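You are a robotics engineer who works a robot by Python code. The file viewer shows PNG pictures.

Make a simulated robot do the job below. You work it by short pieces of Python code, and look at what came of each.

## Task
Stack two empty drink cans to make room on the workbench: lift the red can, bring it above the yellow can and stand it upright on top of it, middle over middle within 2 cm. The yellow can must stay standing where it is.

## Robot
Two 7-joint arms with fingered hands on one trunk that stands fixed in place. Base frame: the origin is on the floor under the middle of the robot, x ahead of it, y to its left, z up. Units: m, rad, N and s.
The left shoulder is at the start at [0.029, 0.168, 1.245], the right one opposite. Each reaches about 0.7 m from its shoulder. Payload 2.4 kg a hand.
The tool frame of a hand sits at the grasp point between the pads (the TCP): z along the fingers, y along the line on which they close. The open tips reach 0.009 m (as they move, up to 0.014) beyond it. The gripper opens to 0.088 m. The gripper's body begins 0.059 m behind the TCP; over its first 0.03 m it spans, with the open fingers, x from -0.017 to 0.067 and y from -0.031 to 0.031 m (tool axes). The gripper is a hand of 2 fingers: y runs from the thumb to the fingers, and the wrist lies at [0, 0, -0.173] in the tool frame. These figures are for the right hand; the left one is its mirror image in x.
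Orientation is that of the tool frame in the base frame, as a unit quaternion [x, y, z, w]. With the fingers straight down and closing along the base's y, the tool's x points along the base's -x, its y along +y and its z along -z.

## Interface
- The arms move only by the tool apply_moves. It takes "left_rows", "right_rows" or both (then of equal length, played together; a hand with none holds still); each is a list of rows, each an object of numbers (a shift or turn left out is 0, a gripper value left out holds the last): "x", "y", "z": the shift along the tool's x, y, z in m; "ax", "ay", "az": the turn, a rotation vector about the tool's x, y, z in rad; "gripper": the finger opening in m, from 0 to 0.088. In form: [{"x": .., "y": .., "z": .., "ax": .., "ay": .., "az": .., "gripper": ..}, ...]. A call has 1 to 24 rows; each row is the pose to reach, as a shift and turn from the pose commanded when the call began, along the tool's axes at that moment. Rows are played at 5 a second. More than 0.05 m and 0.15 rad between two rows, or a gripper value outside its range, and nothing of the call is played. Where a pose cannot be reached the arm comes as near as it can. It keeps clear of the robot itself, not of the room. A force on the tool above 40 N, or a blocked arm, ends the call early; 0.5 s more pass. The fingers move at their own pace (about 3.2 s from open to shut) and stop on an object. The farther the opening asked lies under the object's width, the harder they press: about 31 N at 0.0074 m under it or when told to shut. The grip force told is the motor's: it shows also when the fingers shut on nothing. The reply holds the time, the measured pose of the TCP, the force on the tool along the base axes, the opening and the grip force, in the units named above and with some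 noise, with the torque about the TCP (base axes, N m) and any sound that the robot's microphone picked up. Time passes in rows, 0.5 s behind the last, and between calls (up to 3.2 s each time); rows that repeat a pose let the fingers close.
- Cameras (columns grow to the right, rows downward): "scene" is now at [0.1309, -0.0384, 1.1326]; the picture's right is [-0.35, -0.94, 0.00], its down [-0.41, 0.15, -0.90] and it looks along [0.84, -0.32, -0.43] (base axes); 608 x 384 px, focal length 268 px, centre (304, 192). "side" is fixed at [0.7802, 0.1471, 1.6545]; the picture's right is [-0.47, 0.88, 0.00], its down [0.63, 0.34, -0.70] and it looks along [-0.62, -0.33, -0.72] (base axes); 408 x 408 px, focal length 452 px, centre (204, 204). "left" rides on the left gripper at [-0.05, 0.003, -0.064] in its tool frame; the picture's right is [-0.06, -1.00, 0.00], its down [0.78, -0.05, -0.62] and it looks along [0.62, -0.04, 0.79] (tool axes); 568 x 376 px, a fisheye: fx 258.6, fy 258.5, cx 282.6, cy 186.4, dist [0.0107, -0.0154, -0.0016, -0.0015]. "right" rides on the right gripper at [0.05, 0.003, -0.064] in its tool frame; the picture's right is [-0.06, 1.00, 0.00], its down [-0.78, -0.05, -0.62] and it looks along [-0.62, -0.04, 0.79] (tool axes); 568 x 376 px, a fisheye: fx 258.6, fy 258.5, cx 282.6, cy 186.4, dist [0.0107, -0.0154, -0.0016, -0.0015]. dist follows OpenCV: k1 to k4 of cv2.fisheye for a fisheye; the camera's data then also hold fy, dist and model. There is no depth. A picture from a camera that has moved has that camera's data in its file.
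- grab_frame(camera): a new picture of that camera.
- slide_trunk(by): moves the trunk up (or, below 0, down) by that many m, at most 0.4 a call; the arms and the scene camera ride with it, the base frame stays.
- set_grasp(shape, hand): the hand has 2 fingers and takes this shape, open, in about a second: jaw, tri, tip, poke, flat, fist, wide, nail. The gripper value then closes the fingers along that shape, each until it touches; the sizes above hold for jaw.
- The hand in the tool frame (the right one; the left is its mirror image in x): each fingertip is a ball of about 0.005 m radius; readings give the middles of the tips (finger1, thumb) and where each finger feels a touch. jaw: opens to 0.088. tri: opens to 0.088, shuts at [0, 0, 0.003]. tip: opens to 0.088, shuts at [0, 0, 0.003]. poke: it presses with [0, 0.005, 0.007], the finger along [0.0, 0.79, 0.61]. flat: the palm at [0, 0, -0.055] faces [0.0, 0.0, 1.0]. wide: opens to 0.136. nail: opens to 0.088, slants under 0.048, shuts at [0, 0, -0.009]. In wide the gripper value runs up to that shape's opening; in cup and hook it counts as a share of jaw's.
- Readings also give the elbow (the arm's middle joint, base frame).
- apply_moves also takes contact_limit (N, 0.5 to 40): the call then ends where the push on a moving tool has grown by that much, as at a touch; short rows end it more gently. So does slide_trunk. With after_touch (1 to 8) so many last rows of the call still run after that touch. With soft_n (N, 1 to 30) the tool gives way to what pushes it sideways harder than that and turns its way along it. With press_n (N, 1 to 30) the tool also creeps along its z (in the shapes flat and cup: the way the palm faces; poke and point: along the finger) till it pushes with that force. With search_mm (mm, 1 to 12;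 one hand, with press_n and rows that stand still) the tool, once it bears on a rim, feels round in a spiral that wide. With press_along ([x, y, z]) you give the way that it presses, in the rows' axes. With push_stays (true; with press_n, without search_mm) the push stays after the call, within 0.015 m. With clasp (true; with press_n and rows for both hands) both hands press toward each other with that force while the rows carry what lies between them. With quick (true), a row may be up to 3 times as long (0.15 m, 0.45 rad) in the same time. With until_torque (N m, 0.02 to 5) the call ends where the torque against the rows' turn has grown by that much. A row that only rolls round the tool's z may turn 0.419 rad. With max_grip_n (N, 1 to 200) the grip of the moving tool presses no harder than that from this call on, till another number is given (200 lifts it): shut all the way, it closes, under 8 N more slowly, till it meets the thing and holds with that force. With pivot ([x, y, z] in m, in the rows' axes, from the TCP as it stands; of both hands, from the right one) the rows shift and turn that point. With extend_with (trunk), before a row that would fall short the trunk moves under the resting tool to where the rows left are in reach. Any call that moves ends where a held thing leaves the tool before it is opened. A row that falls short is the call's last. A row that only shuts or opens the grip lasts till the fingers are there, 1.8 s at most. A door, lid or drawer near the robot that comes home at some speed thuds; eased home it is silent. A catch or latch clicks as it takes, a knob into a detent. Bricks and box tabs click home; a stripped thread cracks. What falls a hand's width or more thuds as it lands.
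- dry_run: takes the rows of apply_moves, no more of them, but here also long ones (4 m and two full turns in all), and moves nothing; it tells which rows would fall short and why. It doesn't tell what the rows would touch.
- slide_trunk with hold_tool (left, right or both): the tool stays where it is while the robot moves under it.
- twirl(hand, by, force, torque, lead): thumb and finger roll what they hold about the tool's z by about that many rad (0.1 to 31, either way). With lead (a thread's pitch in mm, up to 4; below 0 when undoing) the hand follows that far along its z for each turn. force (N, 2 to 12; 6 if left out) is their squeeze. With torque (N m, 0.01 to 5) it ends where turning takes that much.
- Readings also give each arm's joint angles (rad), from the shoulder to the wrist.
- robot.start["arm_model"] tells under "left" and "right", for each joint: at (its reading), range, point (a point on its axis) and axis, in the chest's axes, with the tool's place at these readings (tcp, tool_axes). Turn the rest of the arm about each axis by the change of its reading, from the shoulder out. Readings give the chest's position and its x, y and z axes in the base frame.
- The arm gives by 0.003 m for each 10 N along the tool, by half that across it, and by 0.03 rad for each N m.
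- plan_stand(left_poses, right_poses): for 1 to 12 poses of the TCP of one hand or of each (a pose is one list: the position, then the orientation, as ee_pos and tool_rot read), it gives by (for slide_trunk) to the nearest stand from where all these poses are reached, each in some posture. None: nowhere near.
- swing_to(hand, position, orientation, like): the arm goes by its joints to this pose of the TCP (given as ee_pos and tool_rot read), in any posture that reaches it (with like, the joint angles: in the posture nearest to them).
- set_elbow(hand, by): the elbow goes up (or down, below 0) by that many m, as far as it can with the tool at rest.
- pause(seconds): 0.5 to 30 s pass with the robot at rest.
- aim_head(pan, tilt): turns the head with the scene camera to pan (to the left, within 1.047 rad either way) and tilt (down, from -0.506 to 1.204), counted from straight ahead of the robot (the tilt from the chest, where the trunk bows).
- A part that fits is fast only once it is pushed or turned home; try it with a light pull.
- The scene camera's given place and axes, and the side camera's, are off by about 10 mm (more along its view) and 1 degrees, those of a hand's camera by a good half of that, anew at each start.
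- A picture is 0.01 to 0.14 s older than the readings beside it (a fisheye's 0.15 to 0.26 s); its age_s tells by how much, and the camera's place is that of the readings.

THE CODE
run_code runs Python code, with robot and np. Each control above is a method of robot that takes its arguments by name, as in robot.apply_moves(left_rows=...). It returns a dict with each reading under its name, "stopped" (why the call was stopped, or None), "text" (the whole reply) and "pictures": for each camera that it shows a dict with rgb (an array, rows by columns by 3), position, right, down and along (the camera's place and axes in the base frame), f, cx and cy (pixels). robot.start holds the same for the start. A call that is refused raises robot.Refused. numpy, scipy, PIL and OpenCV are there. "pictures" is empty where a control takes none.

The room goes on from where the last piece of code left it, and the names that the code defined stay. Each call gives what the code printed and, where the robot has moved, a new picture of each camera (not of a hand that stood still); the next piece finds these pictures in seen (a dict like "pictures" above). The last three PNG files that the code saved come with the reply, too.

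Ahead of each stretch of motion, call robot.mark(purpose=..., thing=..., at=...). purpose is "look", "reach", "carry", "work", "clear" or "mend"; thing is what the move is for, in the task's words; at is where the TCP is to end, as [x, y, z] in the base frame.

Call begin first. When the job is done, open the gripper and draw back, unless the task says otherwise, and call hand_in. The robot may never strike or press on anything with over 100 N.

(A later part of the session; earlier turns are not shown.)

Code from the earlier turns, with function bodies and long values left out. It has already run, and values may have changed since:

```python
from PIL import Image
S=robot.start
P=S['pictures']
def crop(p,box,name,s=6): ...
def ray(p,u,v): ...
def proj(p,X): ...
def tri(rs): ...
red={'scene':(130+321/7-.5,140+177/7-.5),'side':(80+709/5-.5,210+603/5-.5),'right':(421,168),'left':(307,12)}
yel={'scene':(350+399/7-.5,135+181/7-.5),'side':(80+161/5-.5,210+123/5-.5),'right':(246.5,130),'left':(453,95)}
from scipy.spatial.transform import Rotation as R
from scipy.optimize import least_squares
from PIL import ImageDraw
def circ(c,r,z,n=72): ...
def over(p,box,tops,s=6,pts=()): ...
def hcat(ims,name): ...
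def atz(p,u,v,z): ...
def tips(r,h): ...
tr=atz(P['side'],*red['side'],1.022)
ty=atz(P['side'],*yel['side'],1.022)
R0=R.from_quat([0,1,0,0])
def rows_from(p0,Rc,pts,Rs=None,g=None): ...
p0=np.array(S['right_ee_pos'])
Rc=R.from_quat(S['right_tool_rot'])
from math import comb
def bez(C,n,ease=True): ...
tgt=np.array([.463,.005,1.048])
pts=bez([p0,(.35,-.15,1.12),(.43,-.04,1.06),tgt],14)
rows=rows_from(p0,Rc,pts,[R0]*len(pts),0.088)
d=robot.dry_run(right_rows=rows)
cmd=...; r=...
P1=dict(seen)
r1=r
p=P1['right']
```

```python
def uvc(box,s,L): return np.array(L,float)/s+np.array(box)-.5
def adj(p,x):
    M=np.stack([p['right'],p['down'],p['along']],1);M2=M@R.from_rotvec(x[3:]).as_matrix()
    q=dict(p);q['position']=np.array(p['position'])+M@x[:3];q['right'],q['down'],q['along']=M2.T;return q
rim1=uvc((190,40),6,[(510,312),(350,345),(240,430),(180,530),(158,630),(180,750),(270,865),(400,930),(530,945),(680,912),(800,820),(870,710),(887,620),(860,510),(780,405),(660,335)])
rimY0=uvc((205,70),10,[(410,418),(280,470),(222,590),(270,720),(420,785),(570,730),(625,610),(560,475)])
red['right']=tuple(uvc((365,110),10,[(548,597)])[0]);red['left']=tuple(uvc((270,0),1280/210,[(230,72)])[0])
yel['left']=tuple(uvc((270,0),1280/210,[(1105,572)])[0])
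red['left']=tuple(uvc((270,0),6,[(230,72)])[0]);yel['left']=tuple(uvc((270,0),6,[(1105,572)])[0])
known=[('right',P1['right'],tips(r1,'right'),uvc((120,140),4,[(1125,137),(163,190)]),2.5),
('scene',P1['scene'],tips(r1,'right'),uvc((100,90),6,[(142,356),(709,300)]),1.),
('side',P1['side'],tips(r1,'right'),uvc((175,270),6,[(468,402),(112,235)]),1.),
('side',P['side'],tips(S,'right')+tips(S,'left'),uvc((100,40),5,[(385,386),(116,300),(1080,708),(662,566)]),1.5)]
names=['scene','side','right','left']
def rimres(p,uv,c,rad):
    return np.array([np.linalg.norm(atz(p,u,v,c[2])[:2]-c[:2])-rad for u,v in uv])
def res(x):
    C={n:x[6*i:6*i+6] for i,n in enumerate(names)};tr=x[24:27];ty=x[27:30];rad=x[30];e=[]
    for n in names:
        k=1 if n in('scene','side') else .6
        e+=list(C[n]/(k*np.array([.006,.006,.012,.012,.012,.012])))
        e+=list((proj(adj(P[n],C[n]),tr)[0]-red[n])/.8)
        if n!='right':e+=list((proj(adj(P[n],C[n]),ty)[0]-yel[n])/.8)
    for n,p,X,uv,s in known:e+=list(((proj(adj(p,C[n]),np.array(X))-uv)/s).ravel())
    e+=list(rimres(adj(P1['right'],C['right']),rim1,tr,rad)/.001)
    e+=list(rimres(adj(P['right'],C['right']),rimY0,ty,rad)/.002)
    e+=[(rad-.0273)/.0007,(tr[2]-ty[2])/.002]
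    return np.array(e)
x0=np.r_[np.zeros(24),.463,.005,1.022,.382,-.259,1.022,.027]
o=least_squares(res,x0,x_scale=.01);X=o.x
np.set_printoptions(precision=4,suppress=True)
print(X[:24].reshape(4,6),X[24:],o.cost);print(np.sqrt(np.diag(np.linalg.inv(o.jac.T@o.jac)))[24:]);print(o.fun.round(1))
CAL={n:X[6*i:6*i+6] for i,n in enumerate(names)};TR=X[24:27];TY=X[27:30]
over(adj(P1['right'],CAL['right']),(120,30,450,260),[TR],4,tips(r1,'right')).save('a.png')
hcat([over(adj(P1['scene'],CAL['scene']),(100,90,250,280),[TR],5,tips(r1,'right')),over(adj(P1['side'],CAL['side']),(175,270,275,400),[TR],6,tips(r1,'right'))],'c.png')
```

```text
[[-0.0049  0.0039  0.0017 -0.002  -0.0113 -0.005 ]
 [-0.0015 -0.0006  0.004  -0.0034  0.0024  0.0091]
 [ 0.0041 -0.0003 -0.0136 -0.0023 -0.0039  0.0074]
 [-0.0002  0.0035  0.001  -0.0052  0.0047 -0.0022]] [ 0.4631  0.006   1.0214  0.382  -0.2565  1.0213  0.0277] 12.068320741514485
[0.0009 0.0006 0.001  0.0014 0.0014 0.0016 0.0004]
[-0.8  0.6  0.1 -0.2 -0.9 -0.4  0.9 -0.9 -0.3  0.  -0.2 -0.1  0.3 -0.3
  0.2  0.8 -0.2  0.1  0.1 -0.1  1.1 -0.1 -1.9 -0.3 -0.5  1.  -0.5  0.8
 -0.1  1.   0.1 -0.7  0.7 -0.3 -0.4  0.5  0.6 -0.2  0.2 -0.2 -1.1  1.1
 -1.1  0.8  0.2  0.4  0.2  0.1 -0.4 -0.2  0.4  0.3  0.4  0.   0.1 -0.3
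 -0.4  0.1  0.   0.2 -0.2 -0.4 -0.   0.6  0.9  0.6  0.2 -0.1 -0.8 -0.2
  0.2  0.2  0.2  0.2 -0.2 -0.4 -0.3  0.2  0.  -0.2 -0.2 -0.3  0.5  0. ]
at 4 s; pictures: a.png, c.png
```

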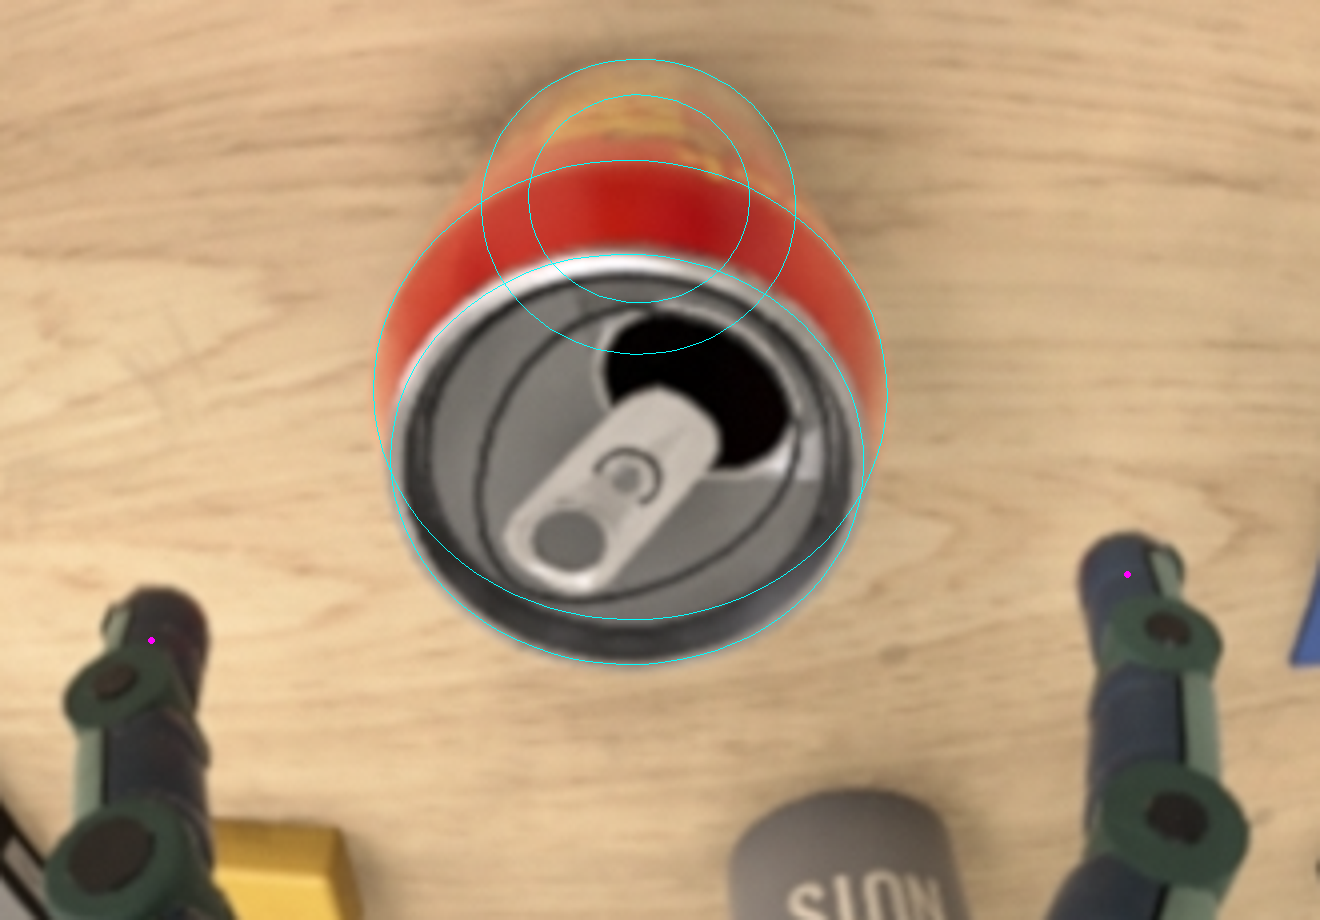

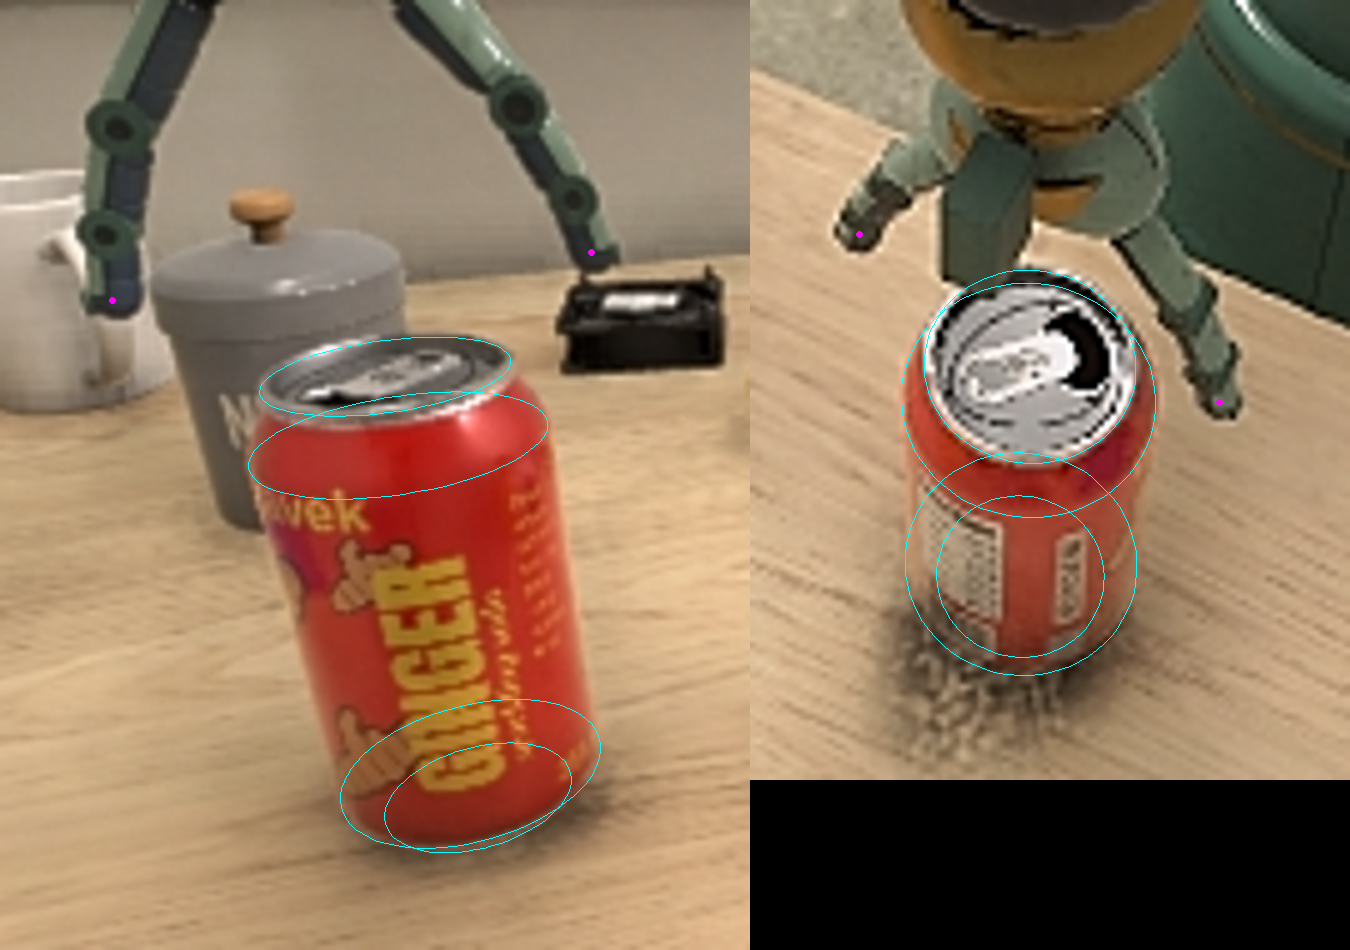

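```python
tgt=np.array([.4633,.0048,.9955])
pts=list(bez([cmd,tgt],6))
g=[.088,.088,.088,.088,.084,.080]
robot.mark(purpose='reach',thing='red can',at=[.463,.006,.996])
r=robot.apply_moves(right_rows=rows_from(cmd,R0,pts+[tgt],None,g+[0.0]),max_grip_n=6);cmd=tgt.copy()
def show(r):print('\n'.join(l for l in r['text'].split('\n') if not l.startswith(('left','chest axes','head','trunk'))))
show(r)
```

```text
clock: 6.9
right_ee_pos: [0.4625, 0.0056, 0.9963]
right_tool_rot: [0.0, 1.0, -0.002, 0.001]
right_ft_force: [-0.5, 1.2, 1.2]
right_torque: [-0.01, 0.01, -0.02]
right_gripper_width: 0.0596
right_finger_force: 5.7
right_shape: jaw
right_fingertips: [[-0.0002, 0.0347, 0.0034], [0.0003, -0.0358, 0.0032]]
right_touch: [[-0.0001, 0.0318, 0.0031], [-0.0001, -0.0328, 0.0038]]
right_joint angles: [1.552, 0.15, -1.777, 1.134, -1.538, 1.351, 2.557]
right_elbow: [0.2972, -0.1831, 1.2256]
right joints allow a turn about the tool's z of: [0.524, -5.411]
chest position: [0.0135, 0.0007, 1.2448]
at 7 s; pictures: scene, right, side
```

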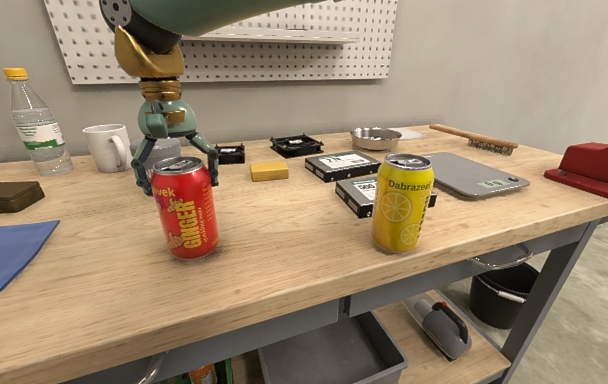

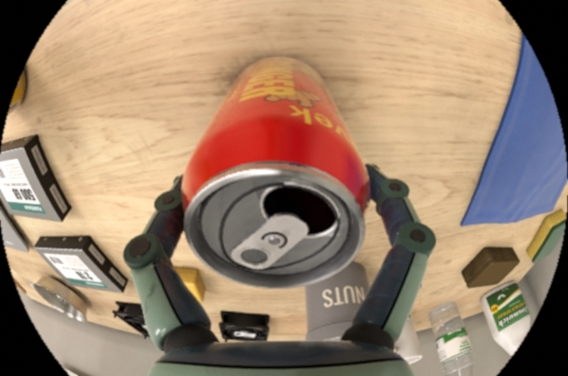

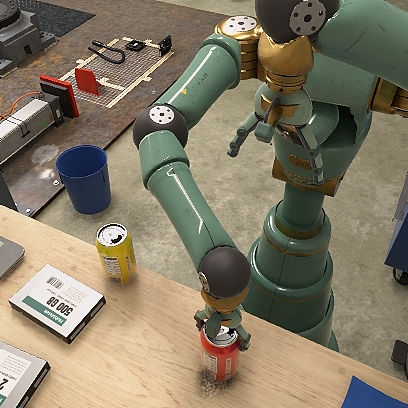

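```python
P2=dict(seen);r2=r
tgt=np.array([.3824,-.2570,1.136])
pts=bez([cmd,(.463,.005,1.06),(.447,-.05,1.09),(.42,-.14,1.17),(.3824,-.257,1.175),tgt],18)
lt=tips(r,'left')[1]
for q in pts: print(q, 'to left tip %.3f'%np.linalg.norm(q+[0,0,.173]-lt),'to yellow %.3f'%np.linalg.norm(q[:2]-TY[:2]),'bottom over top %.3f'%(q[2]-.097-TY[2]))
rows=rows_from(cmd,R0,pts)
d=robot.dry_run(right_rows=rows);print(d['text'])
if 'every row' in d['text']:
    robot.mark(purpose='carry',thing='red can',at=[.382,-.257,1.116])
    r=robot.apply_moves(right_rows=rows);show(r);cmd=tgt.copy()
```

```text
[0.4633 0.0048 0.9986] to left tip 0.164 to yellow 0.274 bottom over top -0.120
[0.463  0.004  1.0076] to left tip 0.156 to yellow 0.273 bottom over top -0.111
[0.462  0.0009 1.0212] to left tip 0.142 to yellow 0.270 bottom over top -0.097
[ 0.4598 -0.0065  1.0379] to left tip 0.125 to yellow 0.262 bottom over top -0.080
[ 0.4561 -0.0189  1.0557] to left tip 0.108 to yellow 0.249 bottom over top -0.063
[ 0.451  -0.0358  1.0733] to left tip 0.092 to yellow 0.231 bottom over top -0.045
[ 0.4449 -0.0561  1.0902] to left tip 0.083 to yellow 0.210 bottom over top -0.028
[ 0.4379 -0.0789  1.106 ] to left tip 0.085 to yellow 0.186 bottom over top -0.012
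[ 0.4305 -0.1033  1.1203] to left tip 0.098 to yellow 0.161 bottom over top 0.002
[ 0.4227 -0.1287  1.1328] to left tip 0.118 to yellow 0.134 bottom over top 0.014
[ 0.4148 -0.1542  1.143 ] to left tip 0.142 to yellow 0.107 bottom over top 0.025
[ 0.407  -0.179   1.1505] to left tip 0.166 to yellow 0.081 bottom over top 0.032
[ 0.3997 -0.2024  1.1549] to left tip 0.190 to yellow 0.057 bottom over top 0.037
[ 0.3931 -0.2234  1.156 ] to left tip 0.211 to yellow 0.035 bottom over top 0.038
[ 0.3876 -0.2407  1.1533] to left tip 0.229 to yellow 0.017 bottom over top 0.035
[ 0.3839 -0.2524  1.1467] to left tip 0.241 to yellow 0.004 bottom over top 0.028
[ 0.3825 -0.2567  1.1391] to left tip 0.246 to yellow 0.000 bottom over top 0.021
[ 0.3824 -0.257   1.136 ] to left tip 0.246 to yellow 0.001 bottom over top 0.018
every row is in reach
right fingertips at the last pose, as now bent (base frame): [[0.382, -0.22, 1.134], [0.382, -0.291, 1.134]]
clock: 11.4
right_ee_pos: [0.3825, -0.2554, 1.1376]
right_tool_rot: [0.0, 1.0, -0.001, 0.001]
right_ft_force: [0.8, -0.1, 0.2]
right_torque: [-0.01, 0.0, 0.01]
right_gripper_width: 0.0601
right_finger_force: 5.8
right_shape: jaw
right_fingertips: [[-0.0001, 0.0352, 0.0042], [0.0003, -0.0358, 0.0032]]
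right_touch: [[0.0002, 0.0319, 0.0039], [0.0, -0.032, 0.0026]]
right_joint angles: [1.874, 1.098, -1.676, 1.813, -1.426, 1.669, 2.288]
right_elbow: [0.1733, -0.3951, 1.2865]
right joints allow a turn about the tool's z of: [0.698, -5.236]
chest position: [0.0129, -0.0021, 1.248]
at 11 s; pictures: scene, right, side
```

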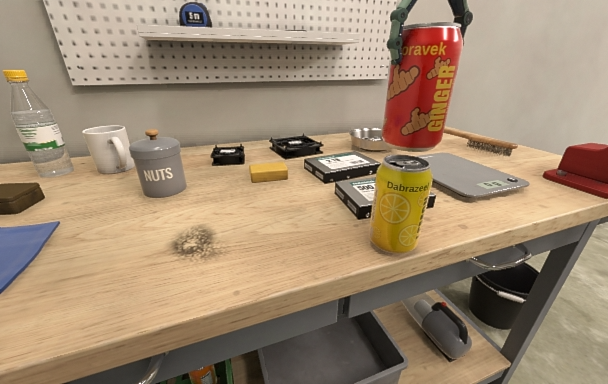

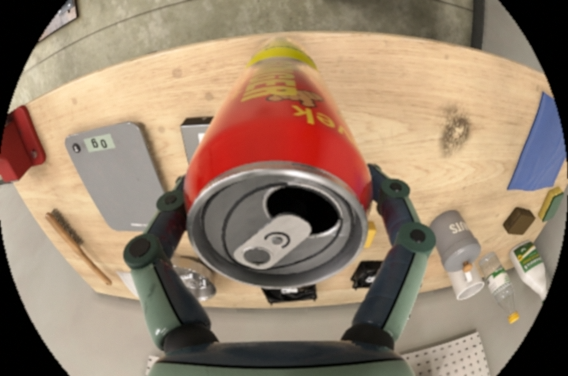

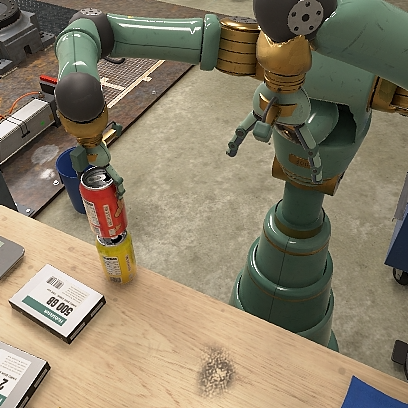

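```python
P3=dict(seen);r3=r
top=TY+[0,0,.1413]
ps=adj(P3['scene'],CAL['scene']);pd=adj(P3['side'],CAL['side']);pr=adj(P3['right'],CAL['right'])
hcat([over(ps,(355,10,480,260),[],5),over(ps,(355,10,480,260),[TY,top],5,tips(r,'right'))],'a.png')
hcat([over(pd,(65,155,150,295),[],8),over(pd,(65,155,150,295),[TY,top],8,tips(r,'right'))],'b.png')
hcat([over(pr,(215,15,345,135),[],6),over(pr,(215,15,345,135),[TY,top],6)],'c.png')
```

```text
at 11 s; pictures: a.png, b.png, c.png
```

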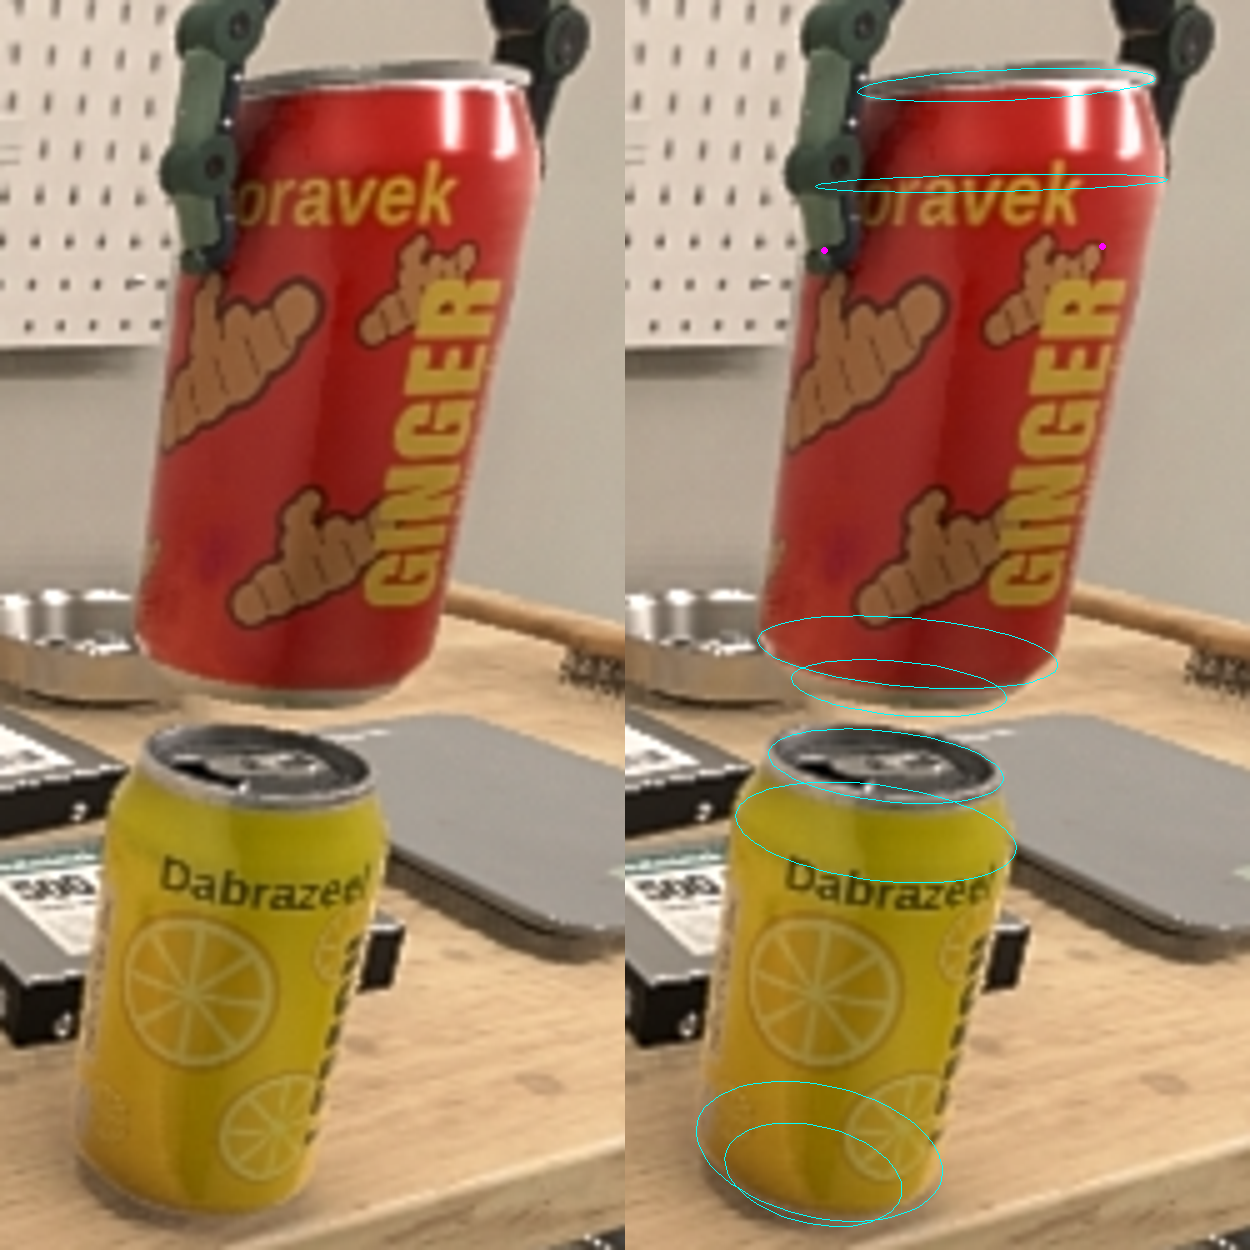

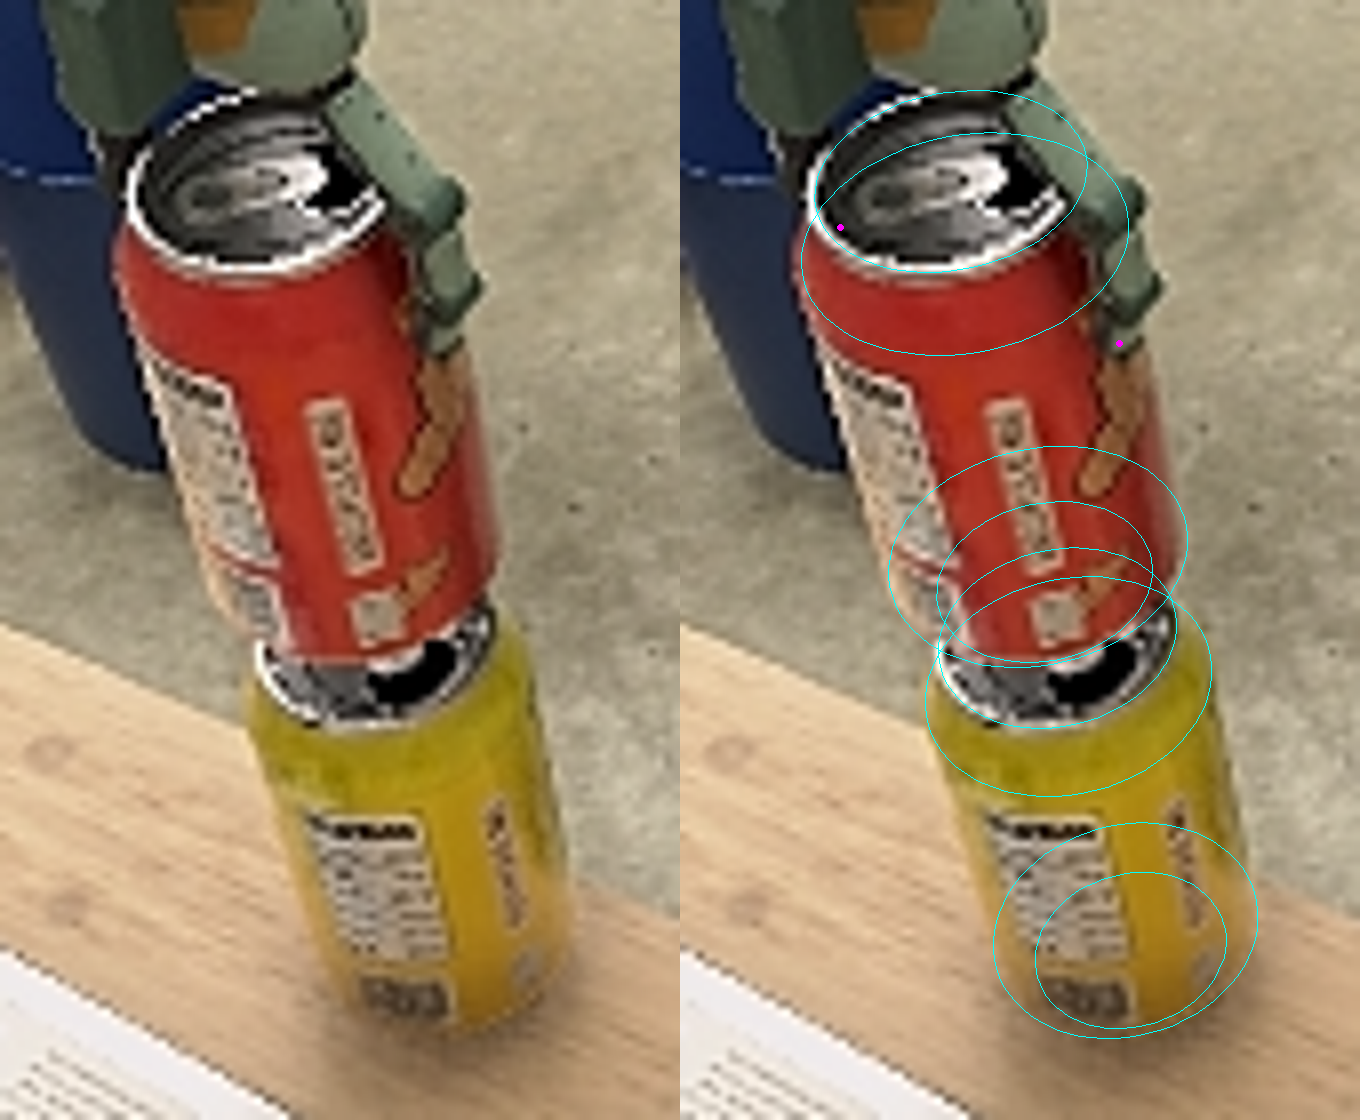

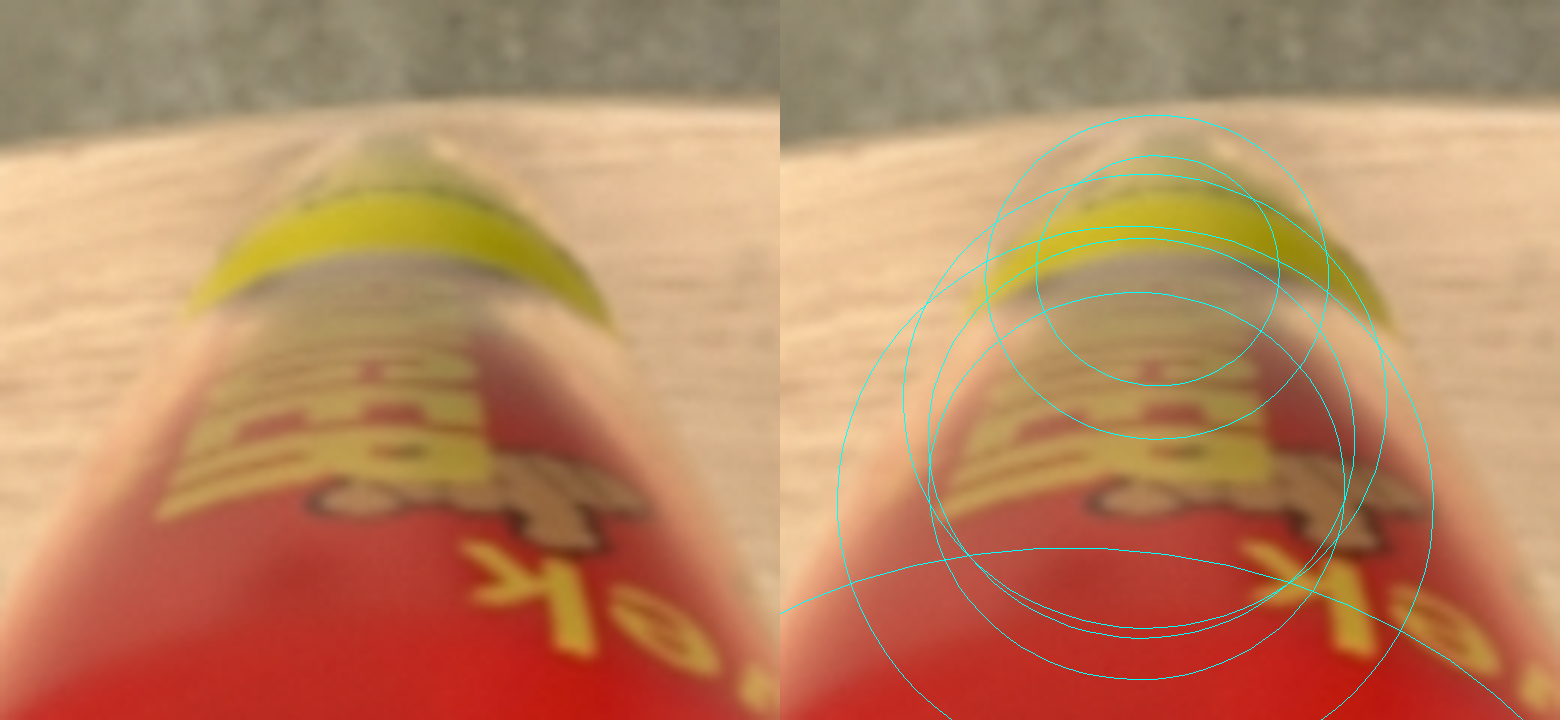

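```python
zs=[1.132,1.128,1.124,1.1215,1.1195,1.118,1.117,1.116,1.115,1.114,1.113,1.112,1.111,1.110]
pts=[(.3828,-.2563,z) for z in zs]
robot.mark(purpose='carry',thing='red can',at=[.383,-.256,1.116])
r=robot.apply_moves(right_rows=rows_from(cmd,R0,pts),contact_limit=2.0);show(r)
```

```text
clock: 14.0
right_ee_pos: [0.3823, -0.254, 1.1171]
right_tool_rot: [0.0, 1.0, -0.001, 0.001]
right_ft_force: [-0.4, -0.1, 1.2]
right_torque: [0.0, 0.01, -0.02]
right_gripper_width: 0.0597
right_finger_force: 5.7
right_shape: jaw
right_fingertips: [[-0.0001, 0.0352, 0.0042], [0.0003, -0.0358, 0.0032]]
right_touch: [[0.0002, 0.0322, 0.0046], [-0.0001, -0.032, 0.0037]]
right_joint angles: [1.831, 1.105, -1.689, 1.831, -1.459, 1.62, 2.295]
right_elbow: [0.1732, -0.3997, 1.2787]
right joints allow a turn about the tool's z of: [0.698, -5.236]
chest position: [0.0128, -0.0021, 1.248]
stopped in row 10 (right hand): the force on the tool changed by as much as was asked; the commanded pose now lies on the row's line, as far along as the tool got
at 14 s; pictures: scene, right, side
```

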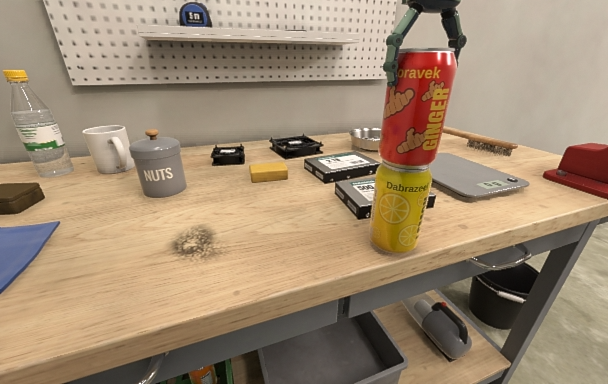

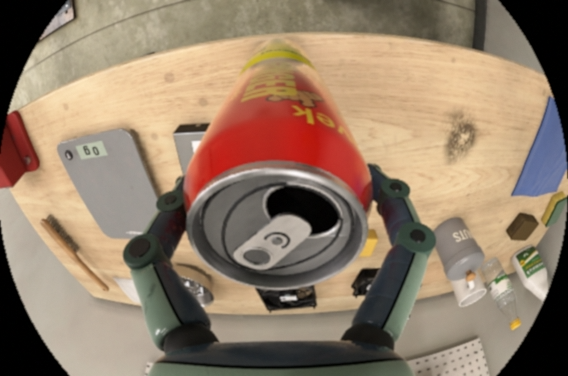

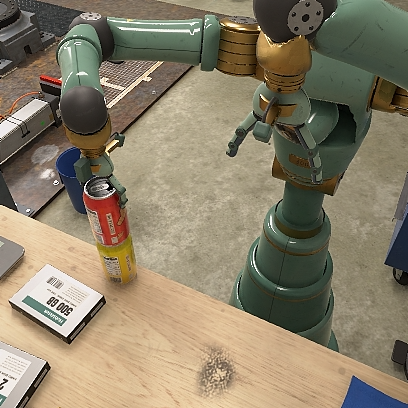

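```python
P4=dict(seen);r4=r
top=TY+[0,0,.121]
ps=adj(P4['scene'],CAL['scene']);pd=adj(P4['side'],CAL['side'])
hcat([over(ps,(365,130,450,200),[],10),over(ps,(355,35,480,260),[TY,top],4)],'a.png')
hcat([over(pd,(65,155,150,295),[],7),over(pd,(65,155,150,295),[TY,top],7)],'b.png')
```

```text
at 14 s; pictures: a.png, b.png
```

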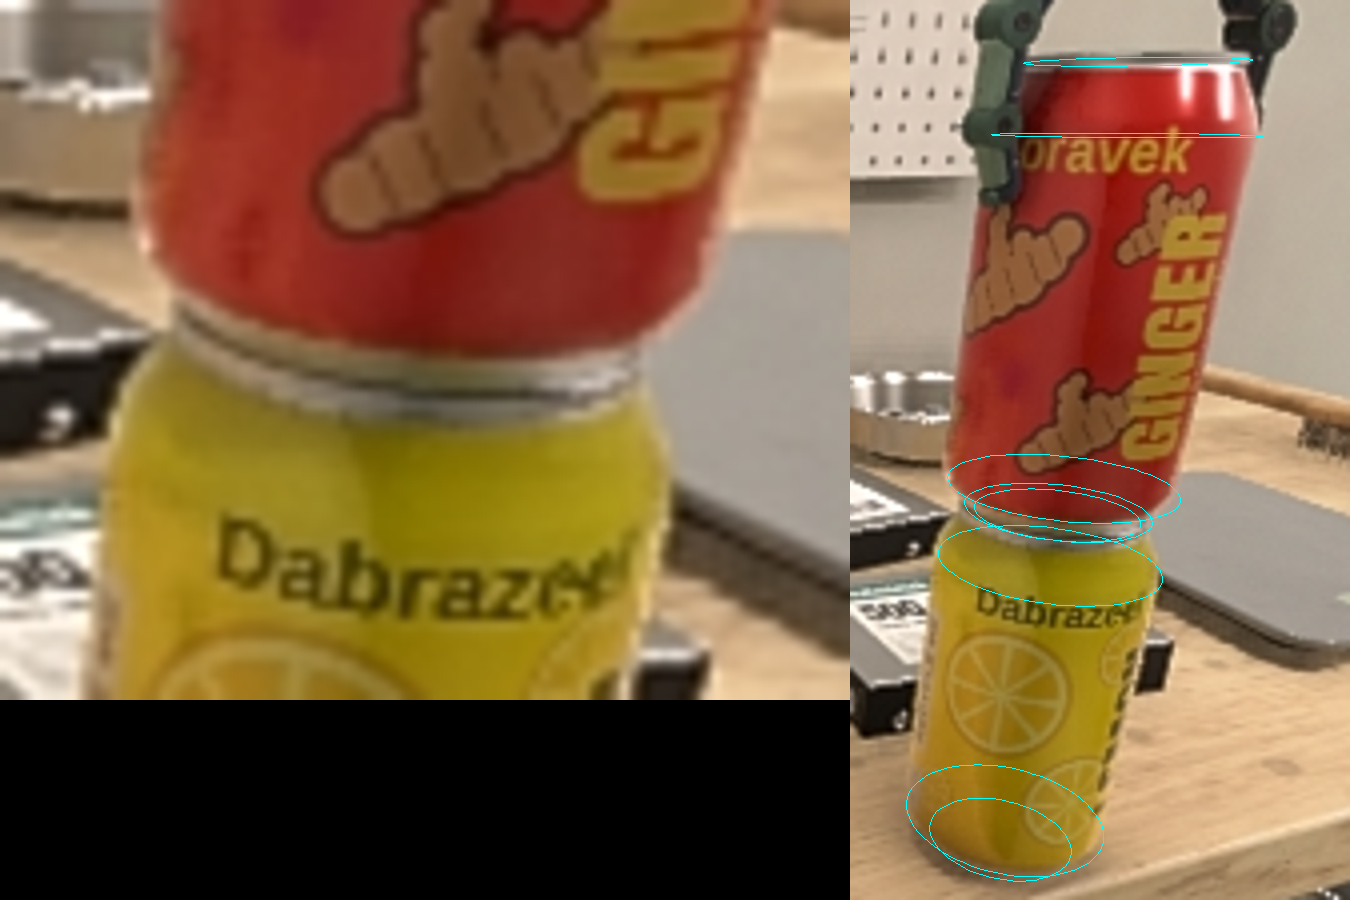

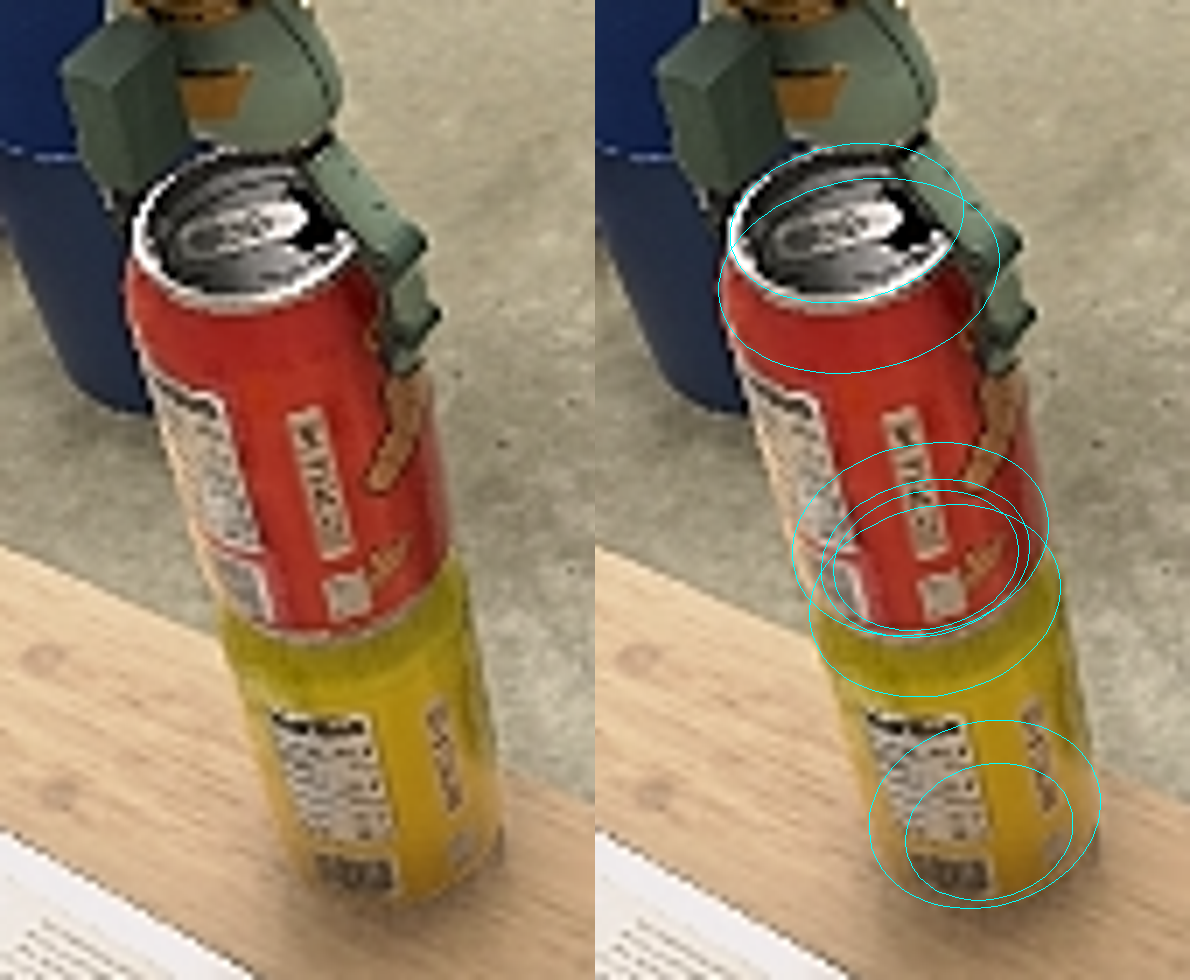

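```python
cmd=np.array([.3828,-.2563,1.1155])
tgt=np.array([.335,-.256,1.235])
pts=[cmd]+list(bez([cmd,cmd+[0,0,.07],cmd+[0,0,.10],tgt],9))
rows=rows_from(cmd,R0,pts,None,.088)
d=robot.dry_run(right_rows=rows);print(d['text'])
if 'every row' in d['text']:
    robot.mark(purpose='clear',thing='red can',at=tgt.tolist())
    r=robot.apply_moves(right_rows=[dict(gripper=.088)]);print(r['right_gripper_width'],r['stopped'])
    if r['right_gripper_width']>.082:
        r=robot.apply_moves(right_rows=rows[1:]);cmd=tgt.copy()
    show(r)
```

```text
every row is in reach
right fingertips at the last pose, as now bent (base frame): [[0.335, -0.219, 1.232], [0.335, -0.29, 1.233]]
0.088 None
clock: 17.3
right_ee_pos: [0.3356, -0.2547, 1.237]
right_tool_rot: [0.0, 1.0, -0.001, 0.002]
right_ft_force: [0.3, -0.3, -0.5]
right_torque: [-0.03, -0.04, 0.01]
right_gripper_width: 0.088
right_finger_force: 0.2
right_shape: jaw
right_fingertips: [[0.0004, 0.0502, 0.0026], [0.0001, -0.0494, 0.0029]]
right_joint angles: [2.068, 1.129, -1.52, 1.873, -1.234, 1.946, 2.384]
right_elbow: [0.1541, -0.3995, 1.3102]
right joints allow a turn about the tool's z of: [0.698, -5.411]
chest position: [0.0127, -0.0021, 1.248]
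at 17 s; pictures: scene, right, side
```

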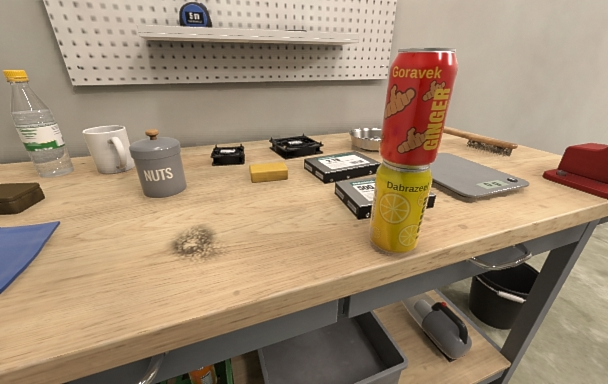

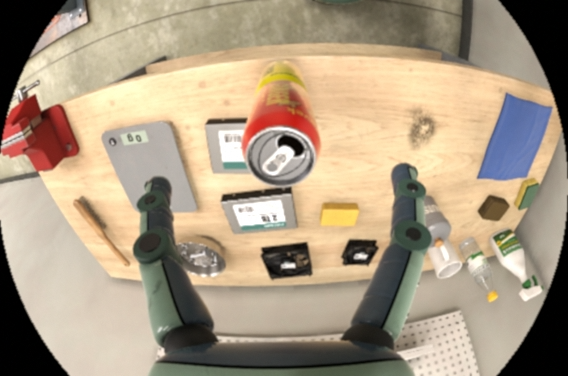

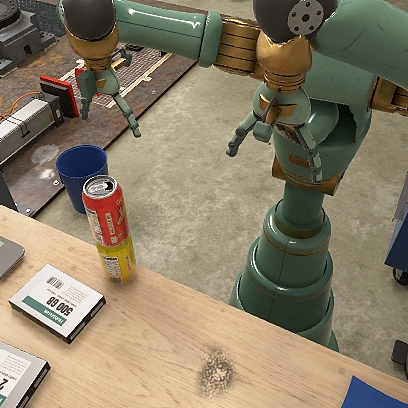

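```python
F={n:adj(robot.grab_frame(camera=n)['pictures'][n],CAL[n]) for n in ('scene','side','right')}
T,e=tri([ray(F['scene'],426.5,49.5),ray(F['side'],99.5,186.5),ray(F['right'],279.5,155)])
print('red top',T,'offset from yellow',T-TY,e)
hcat([over(F['scene'],(355,35,480,260),[TY,TY+[0,0,.121]],4),over(F['side'],(65,155,150,295),[TY,TY+[0,0,.121]],6),over(F['right'],(225,50,335,195),[TY+[0,0,.121]],5)],'a.png')
hcat([over(P['side'],(180,300,260,405),[],6),over(F['side'],(180,300,260,405),[],6)],'b.png')
```

```text
red top [ 0.3818 -0.2568  1.1419] offset from yellow [-0.0002 -0.0003  0.1206] [array([-0.0003, -0.0003,  0.0009]), array([ 0.0014, -0.0011, -0.0002]), array([-0.0011,  0.0014, -0.0007])]
at 17 s; pictures: a.png, b.png
```

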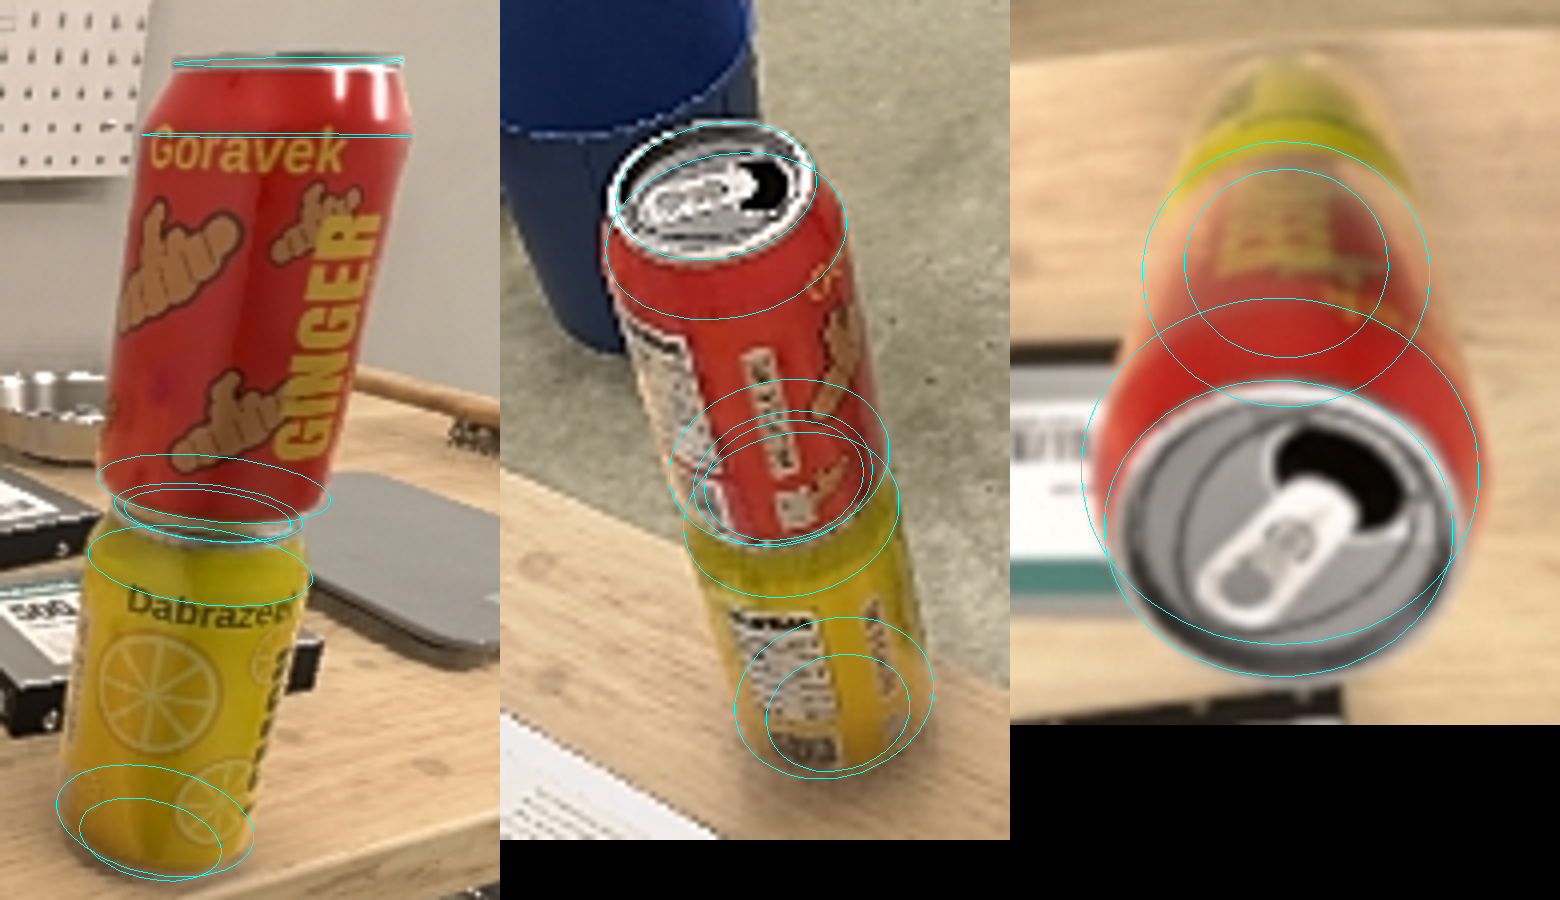

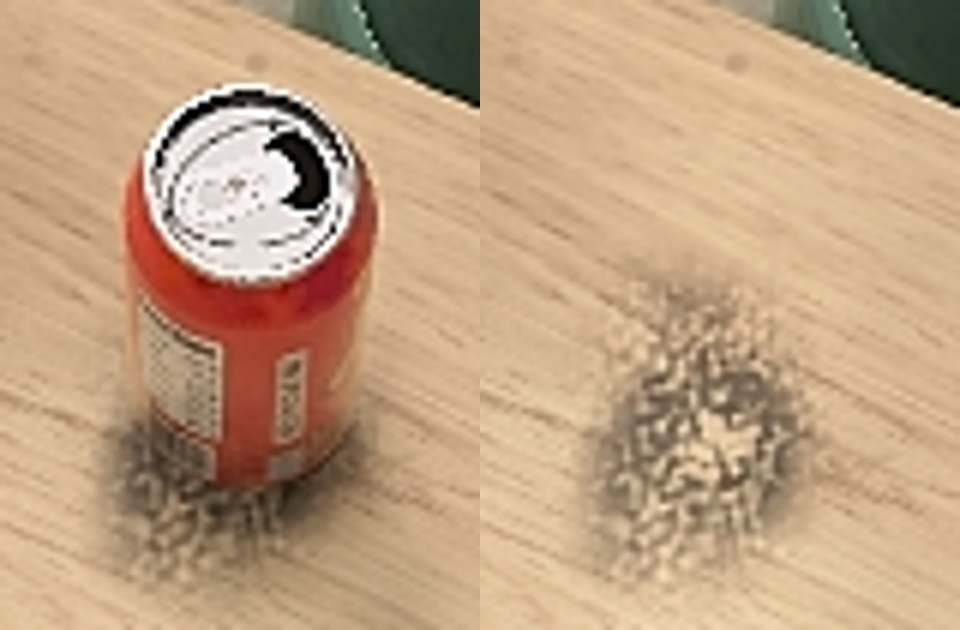

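Request:
hand_in()

```text
Handed in.
```

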